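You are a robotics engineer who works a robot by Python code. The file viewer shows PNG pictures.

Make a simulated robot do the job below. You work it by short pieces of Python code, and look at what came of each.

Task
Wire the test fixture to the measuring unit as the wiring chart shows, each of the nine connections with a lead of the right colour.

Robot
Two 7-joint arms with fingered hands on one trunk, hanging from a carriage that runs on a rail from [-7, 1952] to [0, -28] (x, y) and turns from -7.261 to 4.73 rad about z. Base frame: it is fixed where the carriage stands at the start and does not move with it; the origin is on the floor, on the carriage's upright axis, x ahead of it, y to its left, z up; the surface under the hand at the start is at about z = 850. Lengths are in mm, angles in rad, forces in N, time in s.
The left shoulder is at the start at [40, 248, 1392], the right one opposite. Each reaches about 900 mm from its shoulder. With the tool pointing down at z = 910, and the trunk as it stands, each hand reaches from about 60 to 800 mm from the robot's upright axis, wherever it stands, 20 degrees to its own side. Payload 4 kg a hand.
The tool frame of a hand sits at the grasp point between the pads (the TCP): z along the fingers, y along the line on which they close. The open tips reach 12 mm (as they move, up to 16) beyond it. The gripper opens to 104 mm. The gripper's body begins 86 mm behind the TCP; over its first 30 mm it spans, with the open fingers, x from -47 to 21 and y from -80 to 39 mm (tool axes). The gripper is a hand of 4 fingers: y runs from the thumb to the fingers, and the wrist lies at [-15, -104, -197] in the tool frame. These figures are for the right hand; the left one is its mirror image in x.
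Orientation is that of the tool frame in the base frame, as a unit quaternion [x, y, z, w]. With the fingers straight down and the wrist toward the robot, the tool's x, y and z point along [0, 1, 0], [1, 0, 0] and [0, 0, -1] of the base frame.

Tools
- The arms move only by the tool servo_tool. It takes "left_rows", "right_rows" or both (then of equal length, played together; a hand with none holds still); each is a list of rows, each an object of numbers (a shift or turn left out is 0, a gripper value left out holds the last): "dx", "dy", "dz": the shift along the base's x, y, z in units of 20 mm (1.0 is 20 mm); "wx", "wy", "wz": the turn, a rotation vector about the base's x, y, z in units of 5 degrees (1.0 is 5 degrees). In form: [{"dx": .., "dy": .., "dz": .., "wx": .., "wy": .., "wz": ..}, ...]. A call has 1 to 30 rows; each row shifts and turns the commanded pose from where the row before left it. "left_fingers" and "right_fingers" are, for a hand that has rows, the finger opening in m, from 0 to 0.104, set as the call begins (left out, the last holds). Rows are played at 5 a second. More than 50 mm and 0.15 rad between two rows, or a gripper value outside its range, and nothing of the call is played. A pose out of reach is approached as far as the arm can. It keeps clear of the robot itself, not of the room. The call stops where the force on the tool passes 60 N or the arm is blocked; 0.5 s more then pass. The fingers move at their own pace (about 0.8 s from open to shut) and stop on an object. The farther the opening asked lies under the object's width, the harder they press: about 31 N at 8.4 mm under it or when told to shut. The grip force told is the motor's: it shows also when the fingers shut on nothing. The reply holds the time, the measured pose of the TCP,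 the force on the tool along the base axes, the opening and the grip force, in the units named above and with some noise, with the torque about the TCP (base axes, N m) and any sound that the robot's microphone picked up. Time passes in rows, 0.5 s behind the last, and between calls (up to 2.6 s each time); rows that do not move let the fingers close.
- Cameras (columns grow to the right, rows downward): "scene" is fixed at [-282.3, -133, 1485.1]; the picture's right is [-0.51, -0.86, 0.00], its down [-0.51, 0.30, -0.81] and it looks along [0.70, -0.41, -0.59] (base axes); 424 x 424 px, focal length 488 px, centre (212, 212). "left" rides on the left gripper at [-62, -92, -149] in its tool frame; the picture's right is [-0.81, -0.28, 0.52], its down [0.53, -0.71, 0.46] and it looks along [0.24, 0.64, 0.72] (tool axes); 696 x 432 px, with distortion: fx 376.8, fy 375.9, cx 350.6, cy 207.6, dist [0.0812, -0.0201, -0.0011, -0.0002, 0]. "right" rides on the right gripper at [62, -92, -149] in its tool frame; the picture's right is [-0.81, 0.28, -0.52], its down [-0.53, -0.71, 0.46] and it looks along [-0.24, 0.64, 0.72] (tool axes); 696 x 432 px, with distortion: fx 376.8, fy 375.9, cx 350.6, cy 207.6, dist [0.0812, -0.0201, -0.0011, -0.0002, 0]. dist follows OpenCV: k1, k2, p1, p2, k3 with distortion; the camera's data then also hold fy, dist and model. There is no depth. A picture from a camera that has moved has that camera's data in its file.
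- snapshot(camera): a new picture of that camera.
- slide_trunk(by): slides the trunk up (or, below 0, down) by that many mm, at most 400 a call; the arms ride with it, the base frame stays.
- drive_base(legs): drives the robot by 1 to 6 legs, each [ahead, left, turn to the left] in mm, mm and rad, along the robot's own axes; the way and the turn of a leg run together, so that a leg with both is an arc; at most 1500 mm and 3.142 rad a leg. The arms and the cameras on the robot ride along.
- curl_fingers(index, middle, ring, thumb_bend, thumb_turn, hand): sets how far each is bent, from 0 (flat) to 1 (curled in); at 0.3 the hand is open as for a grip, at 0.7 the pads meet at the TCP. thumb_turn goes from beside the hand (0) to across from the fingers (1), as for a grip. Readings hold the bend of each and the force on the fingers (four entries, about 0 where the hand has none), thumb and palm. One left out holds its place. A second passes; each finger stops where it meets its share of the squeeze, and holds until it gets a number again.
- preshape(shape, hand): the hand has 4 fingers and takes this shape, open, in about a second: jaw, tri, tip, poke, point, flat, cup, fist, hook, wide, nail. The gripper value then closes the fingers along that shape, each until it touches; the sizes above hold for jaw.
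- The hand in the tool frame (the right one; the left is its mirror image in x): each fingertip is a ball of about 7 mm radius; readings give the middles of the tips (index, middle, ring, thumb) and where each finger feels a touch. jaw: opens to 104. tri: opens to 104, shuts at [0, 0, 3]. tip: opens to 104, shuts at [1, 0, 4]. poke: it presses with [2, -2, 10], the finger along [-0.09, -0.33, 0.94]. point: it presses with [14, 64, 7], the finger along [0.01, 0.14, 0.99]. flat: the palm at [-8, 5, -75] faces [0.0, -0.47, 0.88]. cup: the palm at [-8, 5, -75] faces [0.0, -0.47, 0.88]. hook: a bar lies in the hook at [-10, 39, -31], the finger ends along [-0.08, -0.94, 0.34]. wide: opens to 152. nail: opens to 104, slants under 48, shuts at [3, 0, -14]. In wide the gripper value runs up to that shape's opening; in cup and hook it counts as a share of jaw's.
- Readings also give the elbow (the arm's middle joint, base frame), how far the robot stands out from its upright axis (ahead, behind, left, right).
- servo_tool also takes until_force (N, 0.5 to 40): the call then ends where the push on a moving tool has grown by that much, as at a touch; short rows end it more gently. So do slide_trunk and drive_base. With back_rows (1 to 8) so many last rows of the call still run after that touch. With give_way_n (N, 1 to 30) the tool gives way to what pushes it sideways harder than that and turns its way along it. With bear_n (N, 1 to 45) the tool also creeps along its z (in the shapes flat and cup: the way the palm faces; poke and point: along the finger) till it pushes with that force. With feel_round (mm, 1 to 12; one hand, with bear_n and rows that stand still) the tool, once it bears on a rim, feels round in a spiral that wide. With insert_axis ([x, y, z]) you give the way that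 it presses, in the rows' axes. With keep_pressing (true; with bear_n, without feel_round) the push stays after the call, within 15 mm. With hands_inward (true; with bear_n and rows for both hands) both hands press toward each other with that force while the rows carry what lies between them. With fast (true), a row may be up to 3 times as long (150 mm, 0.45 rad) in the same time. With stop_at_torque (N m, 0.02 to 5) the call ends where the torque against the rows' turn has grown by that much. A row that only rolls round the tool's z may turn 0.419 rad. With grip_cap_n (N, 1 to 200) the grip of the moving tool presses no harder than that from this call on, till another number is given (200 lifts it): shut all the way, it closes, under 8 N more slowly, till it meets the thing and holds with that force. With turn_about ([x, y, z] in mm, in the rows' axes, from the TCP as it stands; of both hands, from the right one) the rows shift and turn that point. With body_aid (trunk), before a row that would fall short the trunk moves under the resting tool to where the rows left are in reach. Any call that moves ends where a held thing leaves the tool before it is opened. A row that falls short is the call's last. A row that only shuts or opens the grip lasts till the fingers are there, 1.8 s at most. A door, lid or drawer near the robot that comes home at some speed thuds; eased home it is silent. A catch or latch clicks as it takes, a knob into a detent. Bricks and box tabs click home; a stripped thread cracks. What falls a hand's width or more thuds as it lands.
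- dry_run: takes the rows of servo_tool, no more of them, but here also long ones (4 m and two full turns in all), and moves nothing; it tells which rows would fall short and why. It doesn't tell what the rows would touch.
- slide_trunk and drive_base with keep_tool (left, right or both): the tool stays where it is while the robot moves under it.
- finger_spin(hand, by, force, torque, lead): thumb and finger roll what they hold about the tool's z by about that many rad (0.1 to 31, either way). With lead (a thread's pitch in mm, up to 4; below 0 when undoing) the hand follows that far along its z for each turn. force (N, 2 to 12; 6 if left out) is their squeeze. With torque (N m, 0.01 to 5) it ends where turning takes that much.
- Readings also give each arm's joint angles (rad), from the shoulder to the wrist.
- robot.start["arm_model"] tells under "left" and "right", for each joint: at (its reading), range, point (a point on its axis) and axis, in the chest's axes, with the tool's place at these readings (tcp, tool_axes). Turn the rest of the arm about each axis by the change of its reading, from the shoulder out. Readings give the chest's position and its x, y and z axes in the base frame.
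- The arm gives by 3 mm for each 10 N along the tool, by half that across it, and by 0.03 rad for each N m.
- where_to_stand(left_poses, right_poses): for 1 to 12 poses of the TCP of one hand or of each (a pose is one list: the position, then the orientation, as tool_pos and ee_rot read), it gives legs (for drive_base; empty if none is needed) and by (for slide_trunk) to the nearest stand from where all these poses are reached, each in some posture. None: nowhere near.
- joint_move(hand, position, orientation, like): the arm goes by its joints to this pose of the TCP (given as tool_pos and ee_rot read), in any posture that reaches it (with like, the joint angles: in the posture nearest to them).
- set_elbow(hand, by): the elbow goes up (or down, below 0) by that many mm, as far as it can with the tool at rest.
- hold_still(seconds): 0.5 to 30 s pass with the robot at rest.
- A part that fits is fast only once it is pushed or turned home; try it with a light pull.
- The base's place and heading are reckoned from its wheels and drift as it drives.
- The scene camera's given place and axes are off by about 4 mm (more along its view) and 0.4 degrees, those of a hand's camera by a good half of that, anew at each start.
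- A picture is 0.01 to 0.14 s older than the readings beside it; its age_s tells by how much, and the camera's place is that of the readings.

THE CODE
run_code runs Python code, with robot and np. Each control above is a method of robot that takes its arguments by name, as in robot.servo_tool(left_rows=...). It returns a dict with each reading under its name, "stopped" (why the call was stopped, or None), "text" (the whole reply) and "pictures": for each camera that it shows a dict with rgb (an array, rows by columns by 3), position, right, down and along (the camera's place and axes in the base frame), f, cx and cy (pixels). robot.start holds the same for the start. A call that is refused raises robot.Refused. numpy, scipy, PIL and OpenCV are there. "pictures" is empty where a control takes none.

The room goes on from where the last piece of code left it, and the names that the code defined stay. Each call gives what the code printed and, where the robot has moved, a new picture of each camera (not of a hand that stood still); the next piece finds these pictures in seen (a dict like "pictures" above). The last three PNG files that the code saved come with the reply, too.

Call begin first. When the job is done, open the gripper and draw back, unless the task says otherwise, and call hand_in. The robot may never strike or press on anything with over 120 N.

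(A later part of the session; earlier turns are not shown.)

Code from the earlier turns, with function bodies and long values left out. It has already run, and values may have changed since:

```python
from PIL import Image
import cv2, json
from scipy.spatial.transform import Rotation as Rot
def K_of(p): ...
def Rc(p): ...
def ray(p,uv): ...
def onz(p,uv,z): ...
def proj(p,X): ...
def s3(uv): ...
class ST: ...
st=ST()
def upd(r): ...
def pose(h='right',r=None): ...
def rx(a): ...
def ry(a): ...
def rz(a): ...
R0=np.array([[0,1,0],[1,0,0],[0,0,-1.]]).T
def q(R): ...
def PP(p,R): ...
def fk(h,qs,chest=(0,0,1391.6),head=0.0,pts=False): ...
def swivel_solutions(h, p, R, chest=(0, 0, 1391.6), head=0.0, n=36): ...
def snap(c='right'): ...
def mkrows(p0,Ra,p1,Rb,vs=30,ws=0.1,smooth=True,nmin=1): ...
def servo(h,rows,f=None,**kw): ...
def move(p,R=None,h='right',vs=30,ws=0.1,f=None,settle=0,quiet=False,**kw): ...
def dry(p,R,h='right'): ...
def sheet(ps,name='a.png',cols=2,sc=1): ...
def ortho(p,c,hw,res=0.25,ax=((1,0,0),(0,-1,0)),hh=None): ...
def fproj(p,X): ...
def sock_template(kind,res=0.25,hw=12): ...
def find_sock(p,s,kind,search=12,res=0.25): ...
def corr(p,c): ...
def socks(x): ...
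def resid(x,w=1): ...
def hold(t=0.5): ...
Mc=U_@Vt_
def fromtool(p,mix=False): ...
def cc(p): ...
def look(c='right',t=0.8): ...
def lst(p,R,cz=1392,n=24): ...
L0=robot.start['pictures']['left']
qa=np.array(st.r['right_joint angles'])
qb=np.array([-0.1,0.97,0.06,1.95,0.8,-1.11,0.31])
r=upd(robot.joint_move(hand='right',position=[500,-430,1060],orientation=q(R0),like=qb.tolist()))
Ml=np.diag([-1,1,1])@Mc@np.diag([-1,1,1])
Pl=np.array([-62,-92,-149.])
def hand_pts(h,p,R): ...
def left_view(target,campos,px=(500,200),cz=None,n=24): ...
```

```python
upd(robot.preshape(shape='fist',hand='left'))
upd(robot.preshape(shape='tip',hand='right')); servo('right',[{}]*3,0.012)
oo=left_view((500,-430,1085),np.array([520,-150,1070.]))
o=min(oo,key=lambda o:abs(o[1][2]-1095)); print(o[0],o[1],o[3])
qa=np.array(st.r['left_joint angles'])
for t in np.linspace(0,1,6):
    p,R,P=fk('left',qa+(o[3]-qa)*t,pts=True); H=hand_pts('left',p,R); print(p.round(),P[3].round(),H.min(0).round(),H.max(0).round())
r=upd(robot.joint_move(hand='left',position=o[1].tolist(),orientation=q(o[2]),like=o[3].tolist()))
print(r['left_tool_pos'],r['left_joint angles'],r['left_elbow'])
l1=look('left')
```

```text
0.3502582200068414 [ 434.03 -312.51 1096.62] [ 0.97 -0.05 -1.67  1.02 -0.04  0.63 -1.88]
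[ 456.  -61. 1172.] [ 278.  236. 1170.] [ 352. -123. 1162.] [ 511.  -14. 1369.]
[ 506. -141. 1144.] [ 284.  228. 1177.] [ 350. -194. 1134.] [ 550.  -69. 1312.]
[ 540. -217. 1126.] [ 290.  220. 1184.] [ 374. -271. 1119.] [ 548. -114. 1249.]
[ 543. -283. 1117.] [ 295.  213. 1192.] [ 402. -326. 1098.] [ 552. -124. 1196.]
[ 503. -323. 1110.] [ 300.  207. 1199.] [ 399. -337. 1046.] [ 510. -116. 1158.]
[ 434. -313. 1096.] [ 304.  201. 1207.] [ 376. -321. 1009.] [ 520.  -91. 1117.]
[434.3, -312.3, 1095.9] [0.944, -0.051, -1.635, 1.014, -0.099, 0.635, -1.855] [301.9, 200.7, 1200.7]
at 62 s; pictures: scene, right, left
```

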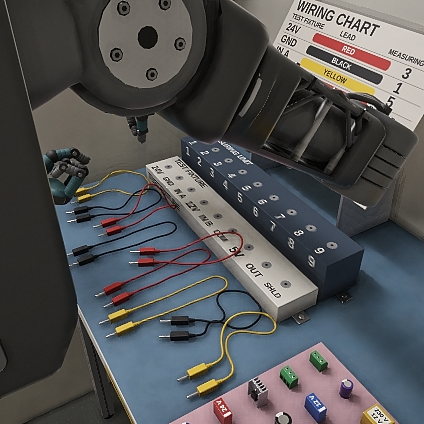

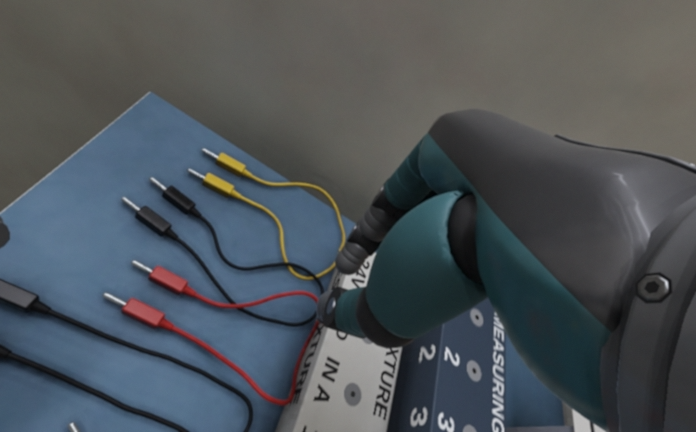

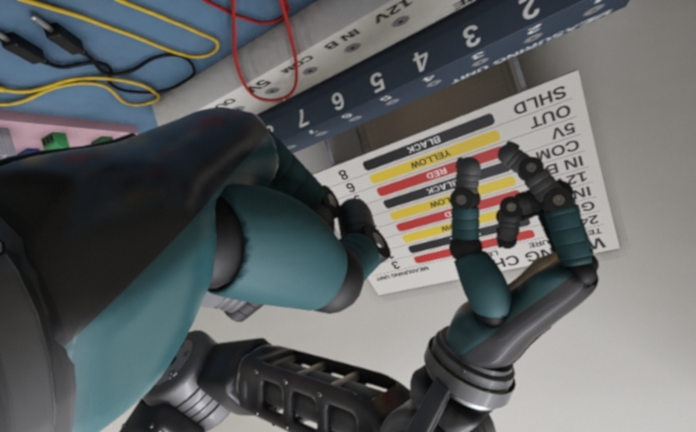

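```python
def grid(im,x0,y0,res,step=10,col=(255,255,0),sx=1,sy=1):
    im=np.ascontiguousarray(im.copy()); H,Wd=im.shape[:2]; ov=im.copy()
    xs=sorted([x0,x0+sx*Wd*res]); ys=sorted([y0,y0+sy*H*res])
    for x in np.arange(np.ceil(xs[0]/step)*step,xs[1],step):
        i=int(round((x-x0)*sx/res)); cv2.line(ov,(i,0),(i,H),col,1); cv2.putText(im,'%d'%x,(i+2,12),0,0.38,(255,255,255),1); cv2.putText(ov,'%d'%x,(i+2,12),0,0.38,(255,255,255),1)
    for y in np.arange(np.ceil(ys[0]/step)*step,ys[1],step):
        j=int(round((y-y0)*sy/res)); cv2.line(ov,(0,j),(Wd,j),col,1); cv2.putText(im,'%d'%y,(2,j-2),0,0.38,(255,255,255),1); cv2.putText(ov,'%d'%y,(2,j-2),0,0.38,(255,255,255),1)
    return cv2.addWeighted(im,0.75,ov,0.25,0)
p,R=pose()
i1=grid(ortho(l1,p+R@[0,0,-70],100,0.3,ax=(R[:,1],R[:,2]),hh=100)[0],-100,-170,0.3,20)
move((500,-430,1060),rz(-70)@R0); l2=look('left'); p,R=pose()
i2=grid(ortho(l2,p+R@[0,0,-70],100,0.3,ax=(R[:,0],R[:,2]),hh=100)[0],-100,-170,0.3,20)
print(R.T@(l2['position']-p))
sheet([i1,i2])
```

```text
right at [ 498.7 -432.1 1061.7] err [-1.3 -2.1  1.7] 0.36 deg F [0.2, 0.1, 0.4] q [ 0.23  0.63 -0.16  1.92  0.02 -1.89  1.32] el [130.8, -431.9, 1139.4]
[ 117.78 -256.81  -10.99]
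at 66 s; pictures: scene, right, a.png
```

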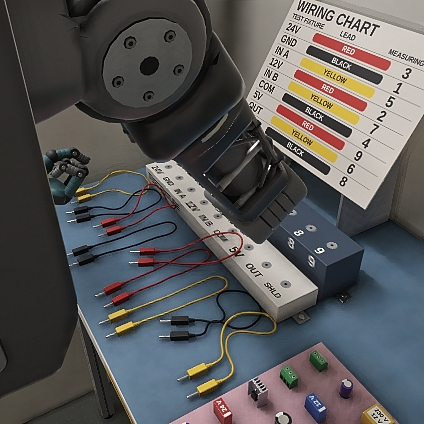

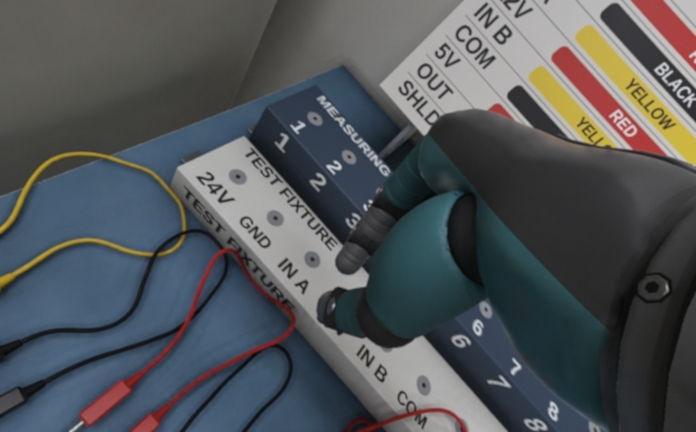

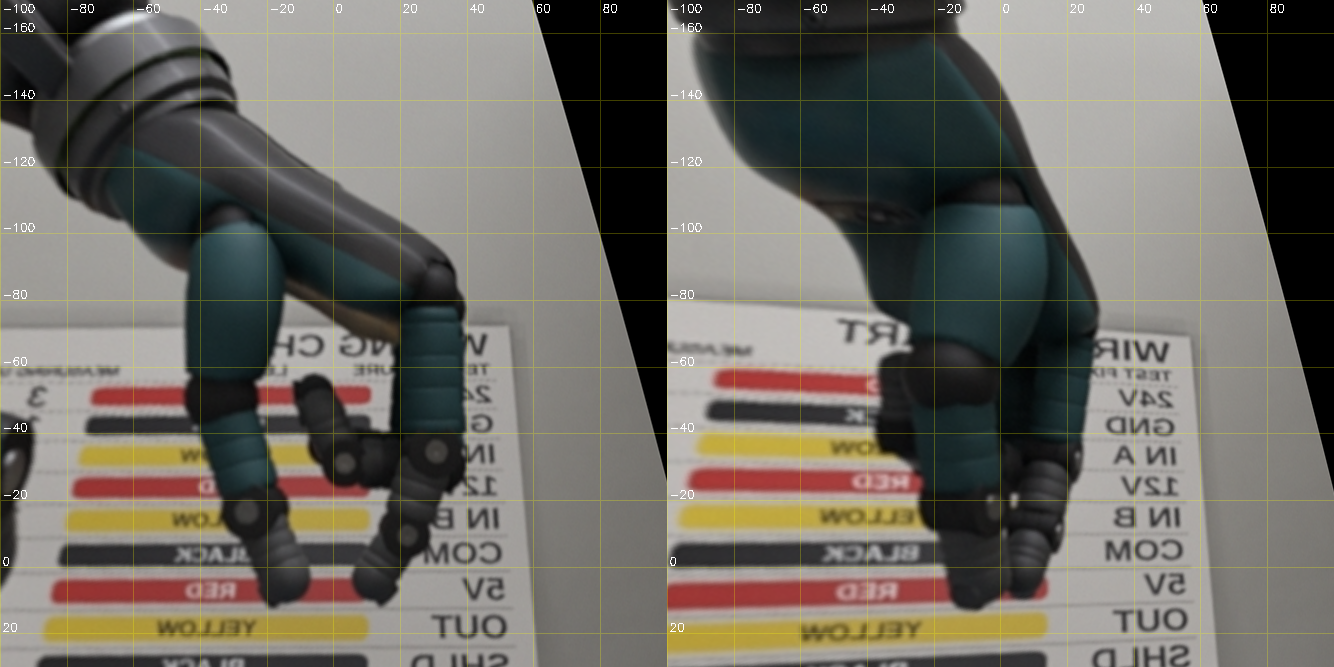

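```python
pl_,Rl=pose('left'); move(pl_+[0,130,0],h='left')
BETA=35
G=np.array([0.5,0,3.7])
def Rpick(yaw,beta=None): return rz(yaw)@rx(BETA if beta is None else beta)@R0
move((500,-430,1040),R0)
move((535,-370,960),Rpick(0),f=0.02); a=look()
move((535,-357,905),Rpick(0)); b=look()
def top(p,c,z=856,hw=60,hh=60,res=0.2,step=10):
    im=ortho(cc(p),(c[0],c[1],z),hw,res,ax=((1,0,0),(0,-1,0)),hh=hh)[0]
    return grid(im,c[0]-hw,c[1]+hh,res,step,sy=-1)
sheet([top(a,(535,-345)),top(b,(535,-345))])
```

```text
left at [ 432.4 -182.4 1096.7] err [-1.9  0.1  0.7] 0.00 deg F [0.2, -0.1, -0.4] q [ 0.96  0.34 -1.65  1.39 -0.09  0.65 -1.88] el [297.8, 326.8, 1211.0]
right at [ 500.9 -429.4 1041.6] err [0.9 0.6 1.6] 0.50 deg F [-0.9, -0.2, 0.2] q [-0.1   0.98  0.03  1.94  0.79 -1.08  0.34] el [53.6, -517.5, 1211.7]
right at [ 533.7 -372.2  958.8] err [-1.3 -2.2 -1.2] 0.53 deg F [0.4, 0.6, -0.3] q [ 0.04  0.71 -0.02  1.47  1.38 -0.93 -0.09] el [81.4, -459.7, 1148.8]
right at [ 536.6 -355.6  905.5] err [1.6 1.4 0.5] 0.28 deg F [-0.1, 0.5, -0.5] q [ 0.07  0.63 -0.07  1.36  1.36 -0.86 -0.18] el [86.9, -437.1, 1132.8]
at 75 s; pictures: scene, right, left, a.png
```

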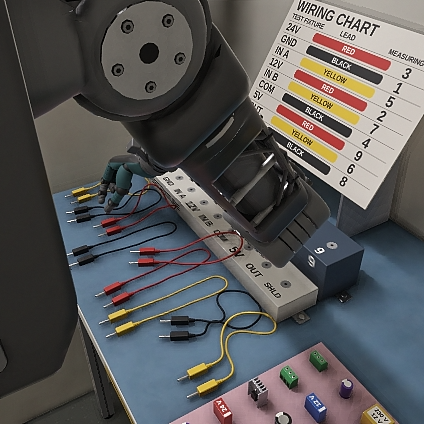

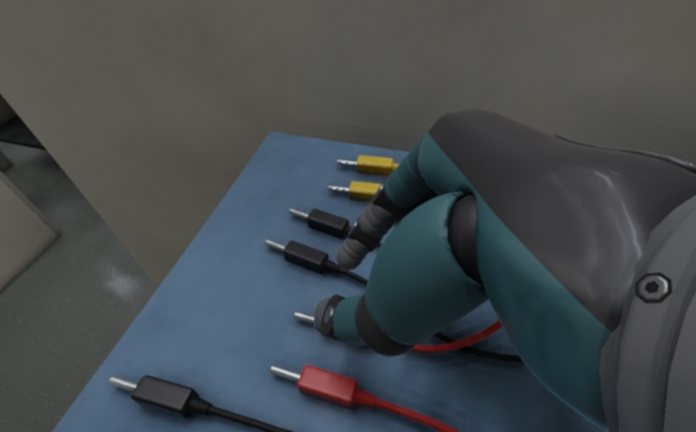

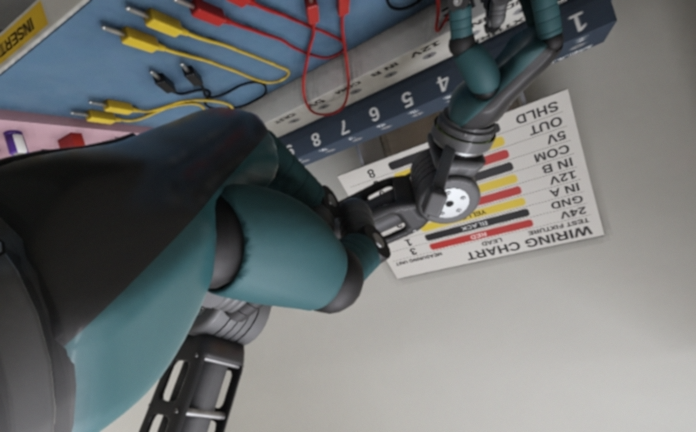

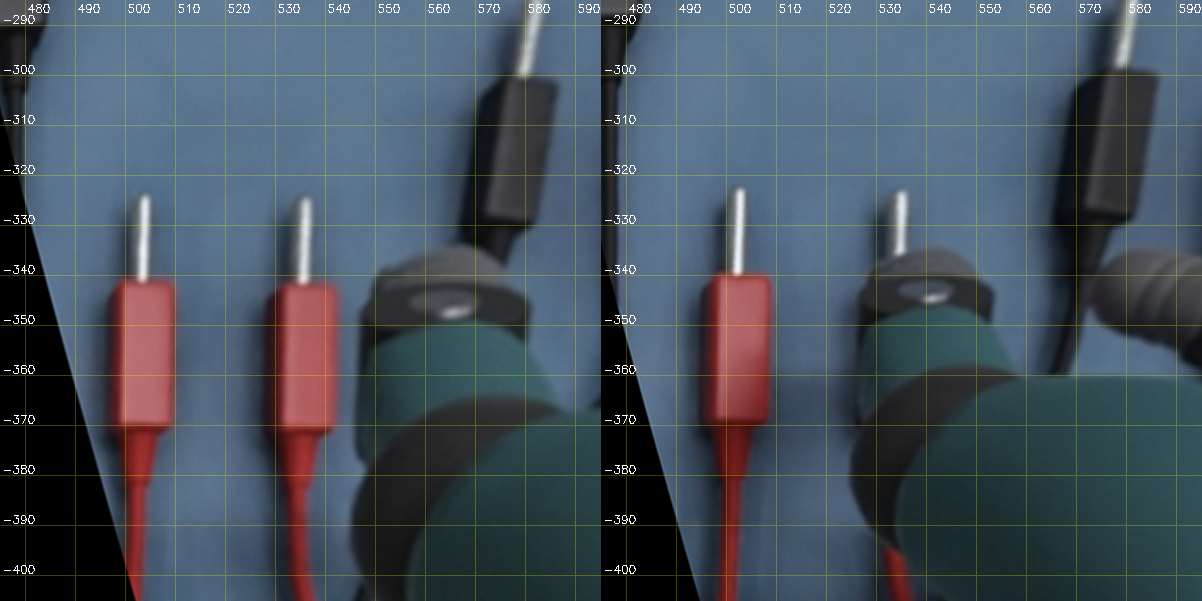

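```python
oo=left_view((400,-280,850),np.array([420,-20,1020.]),px=(480,130))
for o in oo:
    H=hand_pts('left',o[1],o[2]); print('%.2f'%o[0],o[1].round(),o[3],o[4].round(),H.min(0).round(),H.max(0).round(), np.degrees(Rot.from_matrix(o[2]@pose('left')[1].T).magnitude()).round())
```

```text
0.66 [ 464. -198.  988.] [ 1.03  0.25 -1.68  1.46 -1.32  0.28  1.06] [ 314.  300. 1223.] [ 374. -224.  983.] [ 480.  -15. 1111.] 100.0
0.68 [ 444. -203.  998.] [ 1.02  0.28 -1.7   1.53 -1.33  0.26  0.8 ] [ 311.  308. 1221.] [ 356. -220.  995.] [ 463.  -13. 1110.] 86.0
0.70 [ 421. -205. 1004.] [ 1.01  0.3  -1.72  1.58 -1.3   0.24  0.51] [ 307.  316. 1218.] [ 330. -213.  993.] [ 443.   -9. 1105.] 72.0
0.73 [ 398. -204. 1005.] [ 0.71  0.33 -1.42  1.62 -1.59  0.48  0.28] [ 251.  324. 1156.] [ 304. -212.  977.] [ 420.   -2. 1101.] 58.0
0.76 [ 376. -199. 1001.] [ 0.69  0.36 -1.43  1.64 -1.55  0.49 -0.04] [ 243.  333. 1152.] [ 285. -209.  959.] [ 420.    7. 1091.] 45.0
0.78 [ 356. -192.  992.] [ 0.66  0.38 -1.44  1.65 -1.51  0.51 -0.36] [ 236.  341. 1149.] [ 275. -202.  940.] [ 420.   17. 1075.] 34.0
0.80 [ 339. -182.  979.] [ 0.64  0.4  -1.45  1.63 -1.47  0.54 -0.7 ] [ 229.  347. 1146.] [ 274. -192.  923.] [ 420.   28. 1055.] 27.0
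0.81 [ 328. -171.  963.] [ 0.62  0.41 -1.45  1.6  -1.43  0.57 -1.02] [ 224.  350. 1143.] [ 283. -180.  903.] [ 420.   38. 1038.] 27.0
0.82 [ 321. -158.  944.] [ 0.61  0.41 -1.44  1.55 -1.41  0.61 -1.33] [ 221.  351. 1141.] [ 300. -168.  883.] [ 420.   48. 1023.] 34.0
0.81 [ 321. -145.  925.] [ 0.61  0.4  -1.43  1.48 -1.4   0.65 -1.64] [ 220.  348. 1140.] [ 312. -154.  862.] [ 420.   56. 1020.] 45.0
0.79 [ 327. -133.  906.] [ 0.61  0.39 -1.42  1.41 -1.4   0.68 -1.93] [ 222.  342. 1139.] [ 322. -142.  844.] [ 420.   62. 1020.] 58.0
0.76 [ 339. -123.  888.] [ 0.62  0.36 -1.4   1.33 -1.4   0.71 -2.22] [ 227.  334. 1139.] [ 332. -130.  833.] [ 429.   65. 1020.] 72.0
0.73 [ 355. -115.  874.] [ 0.86  0.33 -1.74  1.25  2.11 -0.54  0.54] [ 277.  324. 1182.] [ 348. -121.  828.] [ 450.   66. 1020.] 86.0
0.69 [ 375. -109.  863.] [ 0.87  0.29 -1.72  1.18  2.11 -0.56  0.28] [ 282.  313. 1183.] [ 365. -115.  830.] [ 468.   64. 1020.] 100.0
0.66 [ 398. -107.  858.] [ 0.89  0.26 -1.71  1.11  2.1  -0.56  0.02] [ 287.  301. 1186.] [ 385. -122.  839.] [ 495.   59. 1020.] 115.0
0.62 [ 421. -108.  857.] [ 0.91  0.22 -1.69  1.06  2.09 -0.56 -0.22] [ 292.  290. 1190.] [ 407. -132.  850.] [ 522.   52. 1020.] 129.0
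0.60 [ 443. -113.  861.] [ 0.93  0.2  -1.68  1.03  2.08 -0.55 -0.46] [ 298.  281. 1195.] [ 420. -144.  853.] [ 540.   43. 1020.] 144.0
0.58 [ 463. -120.  870.] [ 0.95  0.18 -1.67  1.02  2.07 -0.52 -0.68] [ 303.  275. 1201.] [ 420. -157.  861.] [ 551.   33. 1029.] 158.0
0.57 [ 480. -130.  883.] [ 0.97  0.17 -1.66  1.05 -1.1   0.49  2.25] [ 307.  273. 1207.] [ 420. -171.  873.] [ 551.   23. 1045.] 173.0
0.57 [ 491. -142.  899.] [ 0.99  0.17 -1.66  1.09 -1.13  0.46  2.05] [ 311.  273. 1212.] [ 420. -184.  890.] [ 542.   12. 1061.] 173.0
0.58 [ 498. -154.  918.] [ 1.01  0.18 -1.66  1.15 -1.16  0.42  1.86] [ 314.  275. 1217.] [ 420. -196.  908.] [ 531.    3. 1076.] 158.0
0.59 [ 498. -167.  937.] [ 1.02  0.19 -1.66  1.22 -1.21  0.38  1.67] [ 315.  280. 1221.] [ 420. -209.  928.] [ 526.   -5. 1090.] 143.0
0.61 [ 492. -179.  956.] [ 1.03  0.21 -1.66  1.3  -1.25  0.34  1.48] [ 316.  286. 1223.] [ 417. -218.  948.] [ 512.  -11. 1101.] 129.0
0.63 [ 480. -189.  974.] [ 1.03  0.23 -1.67  1.38 -1.3   0.31  1.28] [ 315.  293. 1224.] [ 395. -224.  967.] [ 493.  -15. 1108.] 114.0
at 75 s; pictures: none, as the robot has not moved
```

```python
o=oo[3]
move(o[1],o[2],h='left'); l=look('left')
Image.fromarray(l['rgb'][::-1,::-1]).resize((1392,864),Image.LANCZOS).save('a.png')
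```

```text
left at [ 399.6 -202.9 1005.1] err [ 1.32  1.   -0.19] 0.31 deg F [0.1, 0.1, -0.9] q [ 1.24  0.25 -2.03  1.61  0.25  0.12 -1.09] el [339.2, 301.2, 1273.8]
at 79 s; pictures: scene, left, a.png
```

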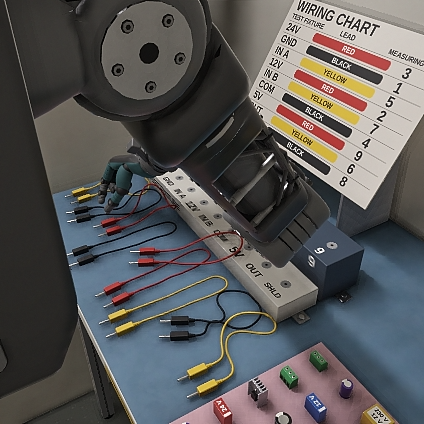

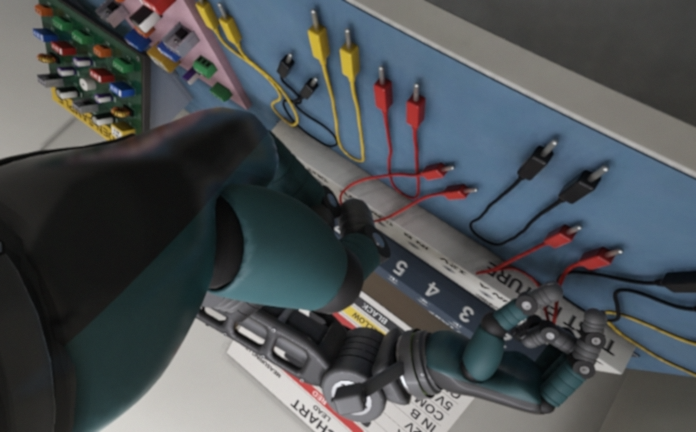

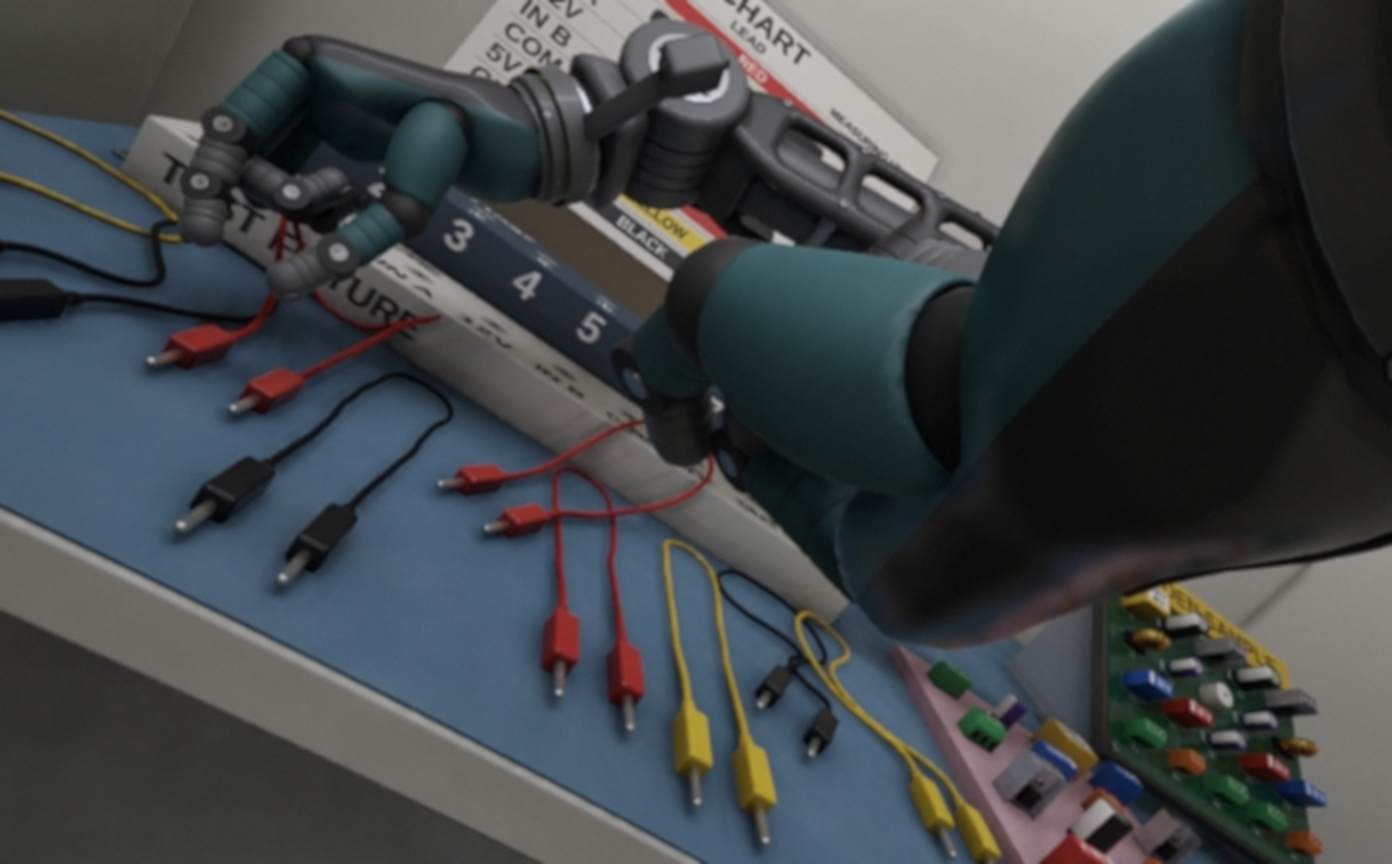

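```python
def gmove(g,R=None,**kw):
    if R is None: R=pose()[1]
    return move(np.array(g,float)-R@G,R,**kw)
def gpos():
    p,R=pose(); return p+R@G
def tips():
    p,R=pose(); T=np.array(st.r['right_fingertips']); return p+T[[0,3]]@R.T
Rp=Rpick(-1.5)
gmove((535,-355,880),Rp,f=0.02); hold(); print(gpos(),tips(),st.r['right_opening'])
gmove((535,-355,872),Rp); hold(); print(gpos(),tips())
a=snap(); l=snap('left')
def zoom(p,X,hw=60,sc=5,hh=None):
    hh=hh or hw
    u,v=fproj(cc(p),X)[0]; M=np.array([[sc,0,-(u-hw)*sc],[0,sc,-(v-hh)*sc]],float)
    return cv2.warpAffine(p['rgb'],M,(int(2*hw*sc),int(2*hh*sc)),flags=cv2.INTER_CUBIC)
sheet([zoom(a,gpos()),zoom(l,gpos())[::-1,::-1]])
```

```text
right at [ 534.6 -357.3  881.5] err [-0.33  0.23 -1.24] 0.22 deg F [0.1, -0.1, 0.1] q [ 0.07  0.6  -0.07  1.3   1.36 -0.82 -0.23] el [89.7, -429.7, 1126.5]
[ 534.65 -354.57  878.55] [[ 550.96 -354.28  877.52]
 [ 517.14 -354.95  878.54]] 15.2
right at [ 535.7 -359.5  873.4] err [ 0.77 -1.97 -1.34] 0.22 deg F [-0.8, -0.4, 0.2] q [ 0.08  0.59 -0.07  1.27  1.37 -0.82 -0.25] el [93.1, -424.7, 1125.1]
[ 535.65 -356.77  870.85] [[ 551.96 -356.48  869.82]
 [ 518.14 -357.15  870.84]]
at 81 s; pictures: scene, right, a.png
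```

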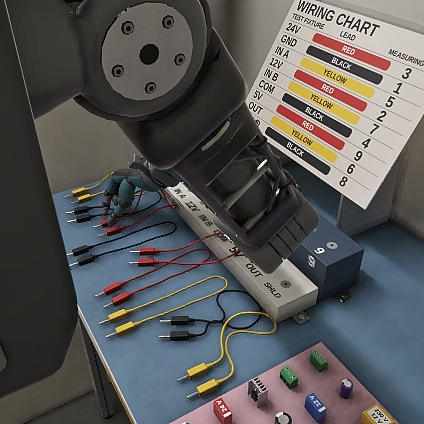

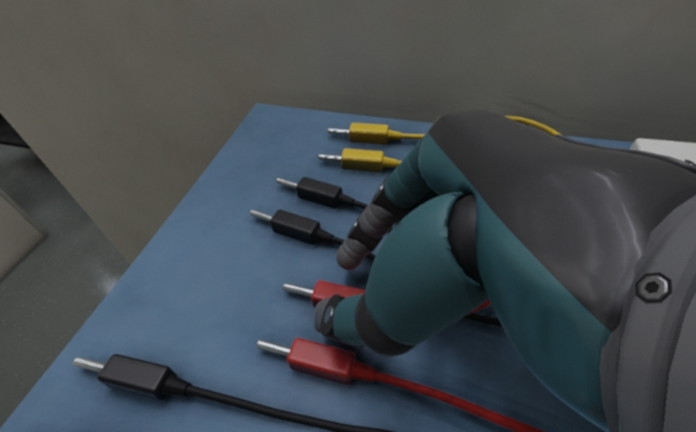

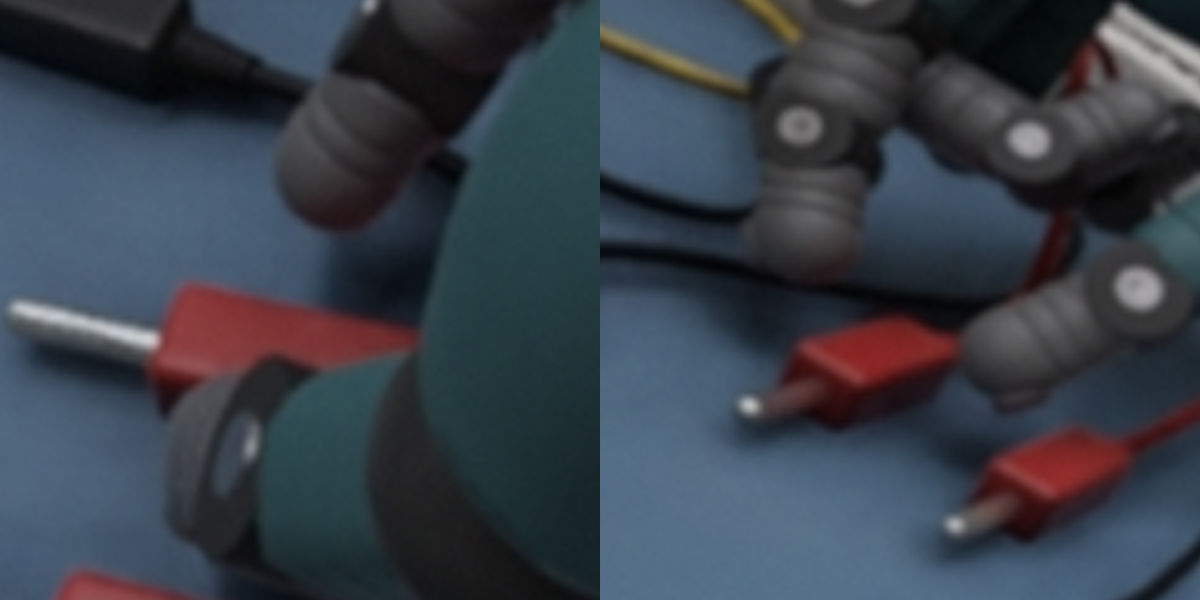

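```python
def rel(d,n=1,h='right',f=None,**kw):
    d=np.array(d,float)/n/20
    return servo(h,[dict(dx=float(d[0]),dy=float(d[1]),dz=float(d[2]))]*n,f,**kw)
r=rel((-0.5,1,-10),3); print(gpos(),r['right_wrist_force'])
r=rel((0,0,-9),9,until_force=3); print(gpos(),r['right_wrist_force'],r['right_finger forces'])
r=hold(); print(gpos(),r['right_mean force'],r['right_finger forces'],tips())
print([l for l in r['text'].split('\n') if 'touch' in l])
a=snap(); l=snap('left'); sheet([zoom(a,gpos()),zoom(l,gpos())[::-1,::-1]])
```

```text
[ 532.17 -354.65  861.47] [0.8, 0.4, 0.4]
STOPPED: stopped in row 5 (right hand): the force on the tool changed by as much as was asked; the commanded pose now lies on the row's line, as far along as the tool got
[ 534.16 -354.95  858.97] [0.3, -0.5, 1.4] [0.0, 0.0, 0.0, 0.1, 0.9, 0.0]
[ 533.96 -354.85  858.98] [0.05, -0.16, 0.78] [0.1, 0.1, 0.1, 0.0, 1.1, 0.1] [[ 551.04 -355.83  859.06]
 [ 516.23 -355.77  860.22]]
['right_touch: [-, -, -, [-4.1, -20.9, 9.4]]']
at 84 s; pictures: scene, right, a.png
```

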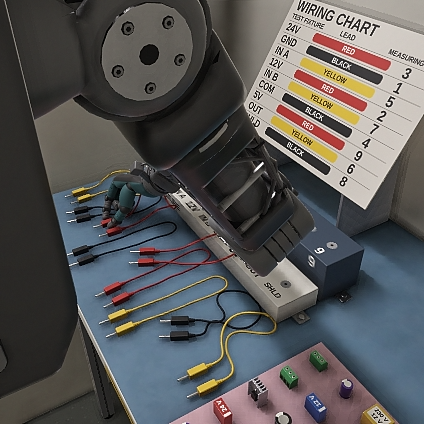

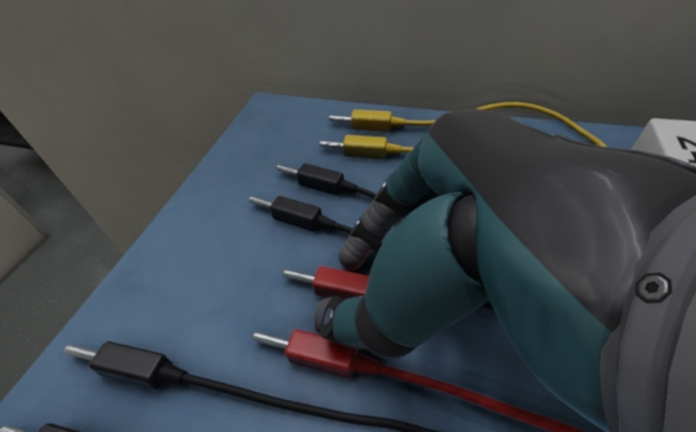

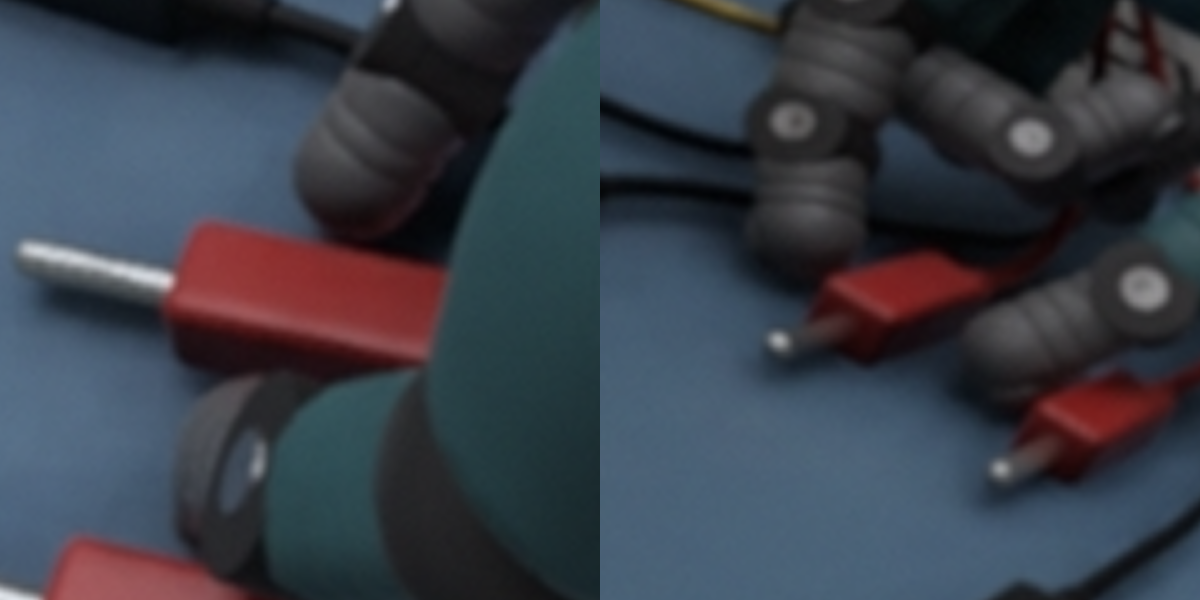

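```python
def gr():
    r=st.r; print('open',r['right_opening'],'grip',r['right_finger_force'],r['right_finger forces'],'tips',r['right_fingertips'][0],r['right_fingertips'][3],r.get('right_touch'),'F',r.get('right_mean force',r['right_wrist_force']))
r=servo('right',[{}]*5,0.0); gr(); print(gpos())
a=snap(); l=snap('left'); g0=gpos()
r=rel((0,0,25),5); hold(); gr()
b=snap(); m=snap('left')
sheet([zoom(a,g0),zoom(l,g0)[::-1,::-1],zoom(b,gpos()),zoom(m,gpos())[::-1,::-1]])
```

```text
open 5.0 grip 13.6 [13.8, 0.1, 0.0, 0.1, 15.2, 0.1] tips [5.4, 10.2, 4.5] [-0.1, -10.2, 2.4] [[4.4, 5.6, 4.4], None, None, [1.4, -5.7, 4.2]] F [-0.28, 0.12, 1.44]
[ 533.86 -354.45  859.08]
open 3.2 grip 14.6 [13.6, 0.1, 0.0, 0.0, 13.6, 0.1] tips [1.6, 8.3, 3.3] [-9.0, -7.1, 0.8] [[1.1, 7.1, 5.2], None, None, [-5.5, -3.6, 1.6]] F [0.27, 0.11, -0.36]
at 88 s; pictures: scene, right, a.png
```

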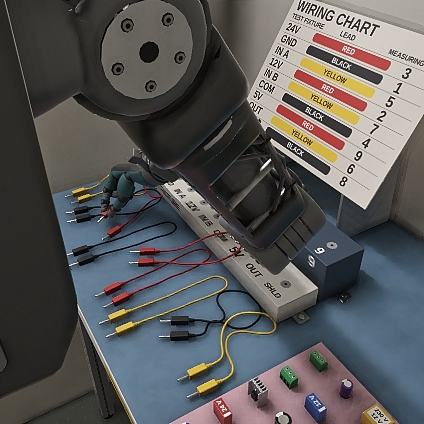

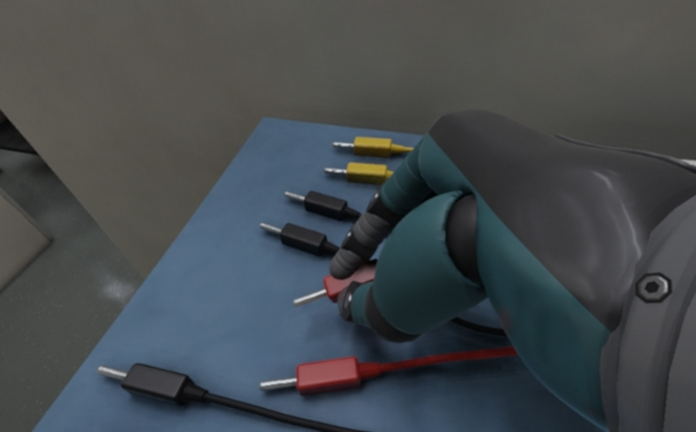

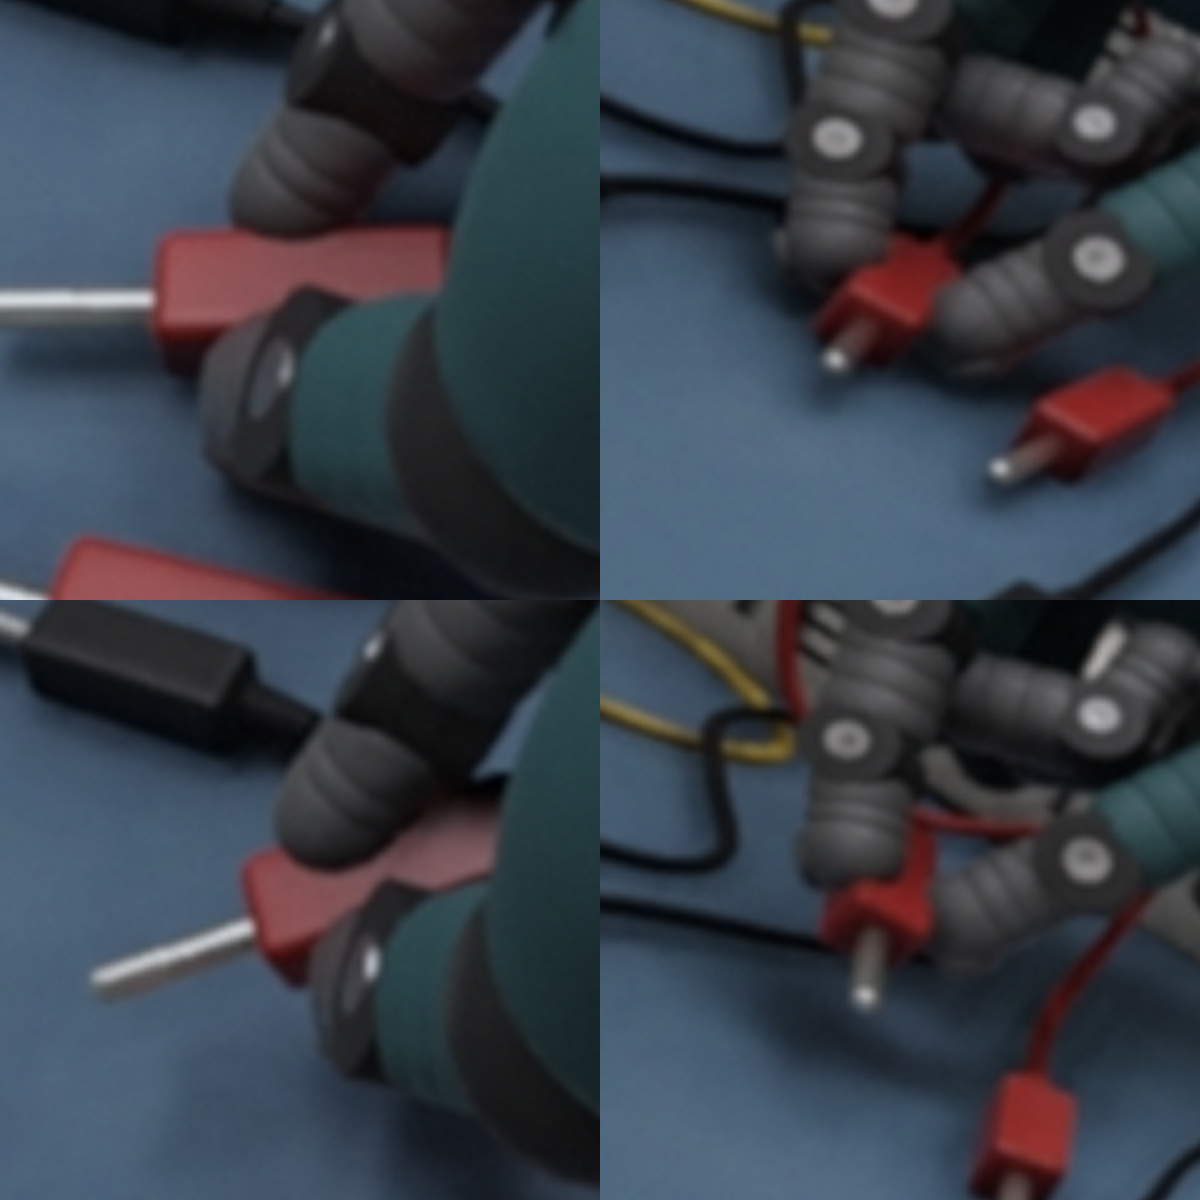

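```python
r=rel((0,0,-17),4); gr()
r=rel((0,0,-7),7,until_force=3); gr(); print(gpos())
r=servo('right',[{}]*3,0.022); gr()
r=rel((0,0,70),4); 
move((520,-400,960),Rpick(0,10)); a=look(); l=snap('left')
sheet([top(a,(510,-400),hw=130,hh=130,res=0.35,step=20)],cols=1)
```

```text
open 3.5 grip 13.7 [12.7, 0.1, 0.1, 0.0, 12.9, 0.0] tips [1.8, 5.7, 3.1] [-11.7, -6.1, 0.0] [[-1.6, 5.7, 6.6], None, None, [-8.9, -3.1, 1.0]] F [0.8, 0.3, -0.2]
STOPPED: stopped in row 7 (right hand): the force on the tool changed by as much as was asked; the commanded pose now lies on the row's line, as far along as the tool got
open 2.9 grip 20.0 [0.0, 0.0, 0.1, 0.0, 0.0, 0.0] tips [6.3, -14.5, -6.4] [-6.6, 7.7, -3.9] None F [0.4, -0.3, 0.3]
[ 534.57 -355.26  864.66]
open 21.5 grip 0.0 [0.0, 0.0, 0.0, 0.0, 0.1, 0.0] tips [0.3, 18.3, 3.8] [0.4, -19.9, 3.1] None F [0.09, -0.15, -0.03]
right at [ 519.9 -400.1  961.2] err [-0.1 -0.1  1.2] 0.34 deg F [1.0, 0.2, -0.8] q [-0.03  0.82 -0.08  1.72  0.87 -0.92  0.2 ] el [64.3, -482.9, 1169.8]
at 98 s; pictures: scene, right, a.png
```

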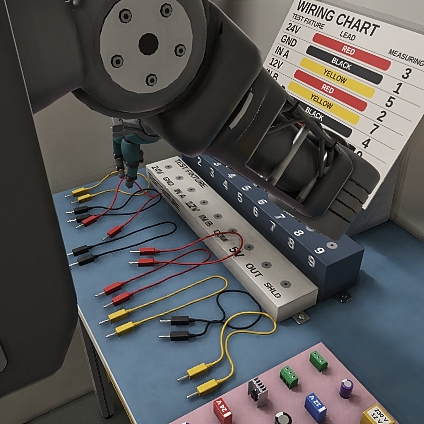

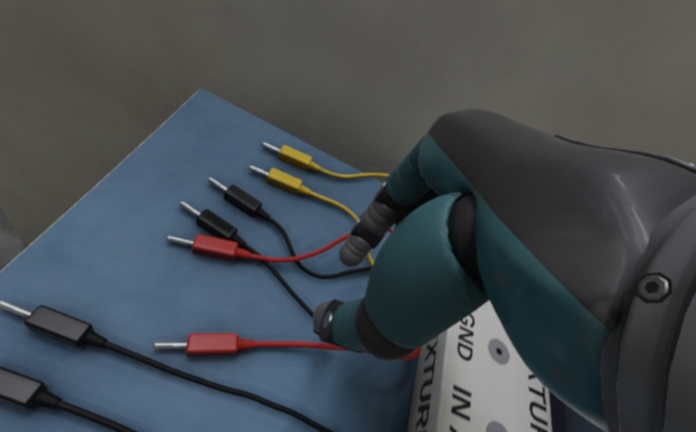

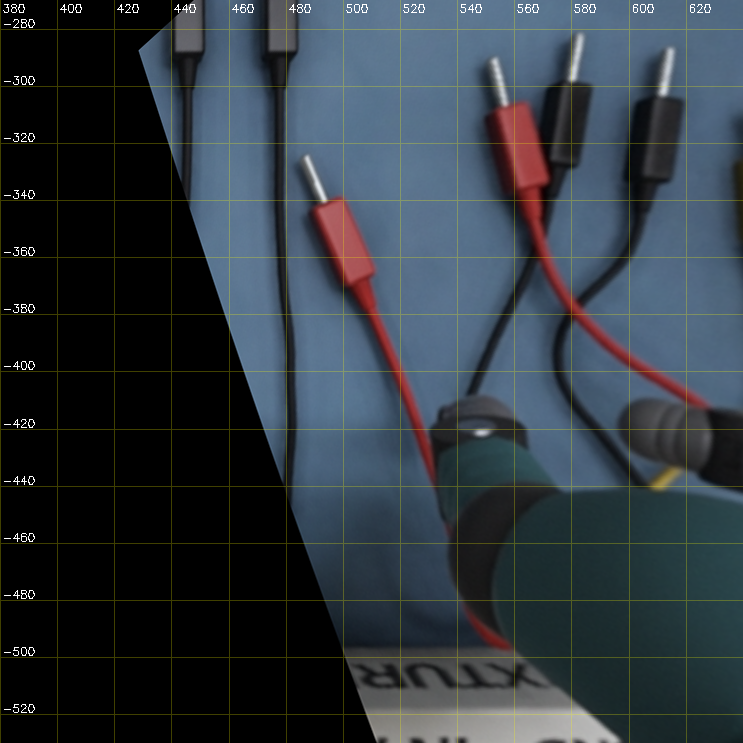

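```python
G=np.array([-0.3,0,3.7])
def tips():
    p,R=pose(); T=np.array(st.r['right_fingertips']); return p+T[[0,1,3]]@R.T
def gr():
    r=st.r; T=np.array(r['right_fingertips']); print('open',r['right_opening'],'grip',r['right_finger_force'],r['right_finger forces'],'tips',T[0],T[1],T[3],r.get('right_touch'),'F',r.get('right_mean force',r['right_wrist_force']))
upd(robot.preshape(shape='tri',hand='right'))
Rp=Rpick(24,15)
gmove((500,-354.6,900),Rp,f=0.022); gmove((500,-354.6,874),Rp); a=look(); l=snap('left'); gr(); print(gpos(),tips())
sheet([zoom(a,gpos()),zoom(l,gpos())[::-1,::-1]])
```

```text
right at [ 500.4 -355.8  902.7] err [ 0.13 -0.59 -0.95] 0.50 deg F [0.4, -0.2, -0.1] q [ 0.06  0.78 -0.22  1.51  1.28 -0.91 -0.42] el [85.7, -470.3, 1160.4]
right at [ 499.7 -354.5  877.6] err [-0.57  0.71 -0.05] 0.25 deg F [-0.3, -0.1, -0.1] q [ 0.08  0.74 -0.24  1.43  1.29 -0.89 -0.49] el [88.7, -461.4, 1152.7]
open 20.3 grip 0.1 [0.0, 0.1, 0.0, 0.1, 0.0, 0.0] tips [ 9.4 18.   4. ] [-8.7 18.1  3.9] [  0.1 -18.7   3.3] None F [0.0, -0.18, 0.07]
[ 499.21 -353.89  873.95] [[ 511.78 -337.91  876.13]
 [ 519.02 -353.84  871.51]
 [ 482.04 -361.28  874.5 ]]
at 102 s; pictures: scene, right, a.png
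```

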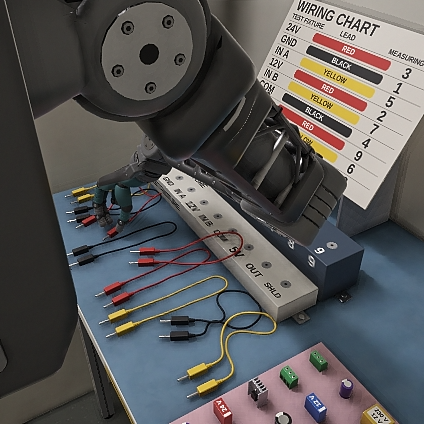

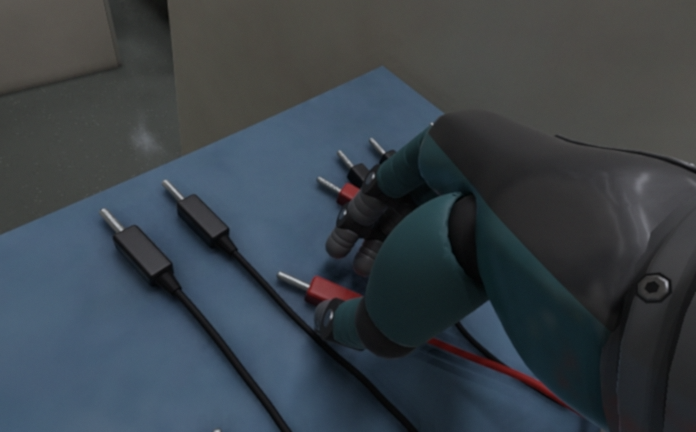

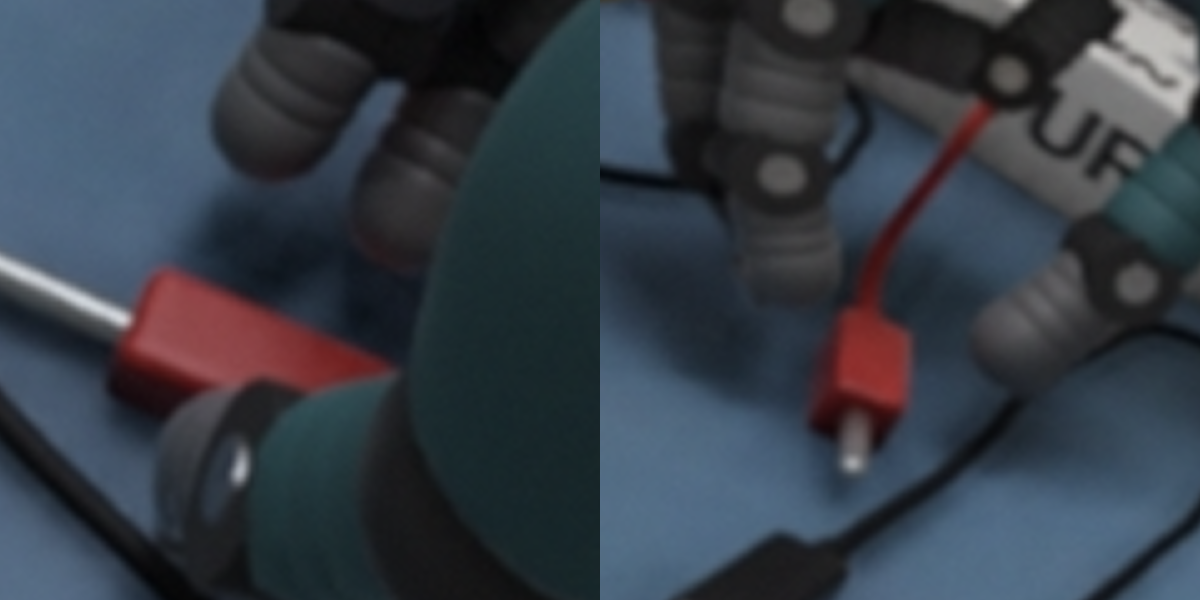

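```python
r=rel((1.5,0,-9),3,f=0.018); gr(); print(gpos())
r=rel((0,0,-11),11,until_force=6); r=hold(); gr(); print(gpos(),tips())
a=snap(); l=snap('left'); g0=gpos()
r=servo('right',[{}]*6,0.0,grip_cap_n=8); gr(); print(gpos(),tips())
b=snap(); m=snap('left')
sheet([zoom(a,g0),zoom(l,g0)[::-1,::-1],zoom(b,gpos()),zoom(m,gpos())[::-1,::-1]])
```

```text
open 19.0 grip 0.1 [0.0, 0.0, 0.1, 0.0, 0.1, 0.0] tips [10.2 16.3  4.2] [-9.7 16.6  4.5] [ -0.2 -17.    2.8] None F [-0.2, 0.0, 0.3]
[ 500.71 -353.89  864.05]
STOPPED: stopped in row 10 (right hand): the force on the tool changed by as much as was asked; the commanded pose now lies on the row's line, as far along as the tool got
open 18.6 grip 0.1 [0.0, 1.7, 0.0, 0.0, 0.1, 0.0] tips [ 8.9 14.4  3.9] [-7.6 17.2  3.9] [ -0.2 -17.    2.8] [None, [-12.6, 15.1, 11.9], None, None] F [0.09, -0.13, 2.17]
[ 500.93 -354.78  861.35] [[ 510.4  -340.73  863.61]
 [ 519.49 -354.1   859.3 ]
 [ 485.48 -361.87  862.19]]
open 5.4 grip 8.3 [5.8, 4.0, 0.0, 0.1, 8.5, 0.0] tips [9.6 8.6 4.5] [-7.2 10.9  3.9] [ -0.4 -12.3   2.8] [[9.6, 3.5, 6.2], [-8.9, 4.7, 5.3], None, [-0.5, -8.0, 2.3]] F [0.51, 0.13, 2.21]
[ 500.93 -354.37  861.25] [[ 504.77 -341.94  863.13]
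 [ 513.58 -355.92  859.28]
 [ 489.84 -359.71  862.05]]
at 108 s; pictures: scene, right, a.png
```

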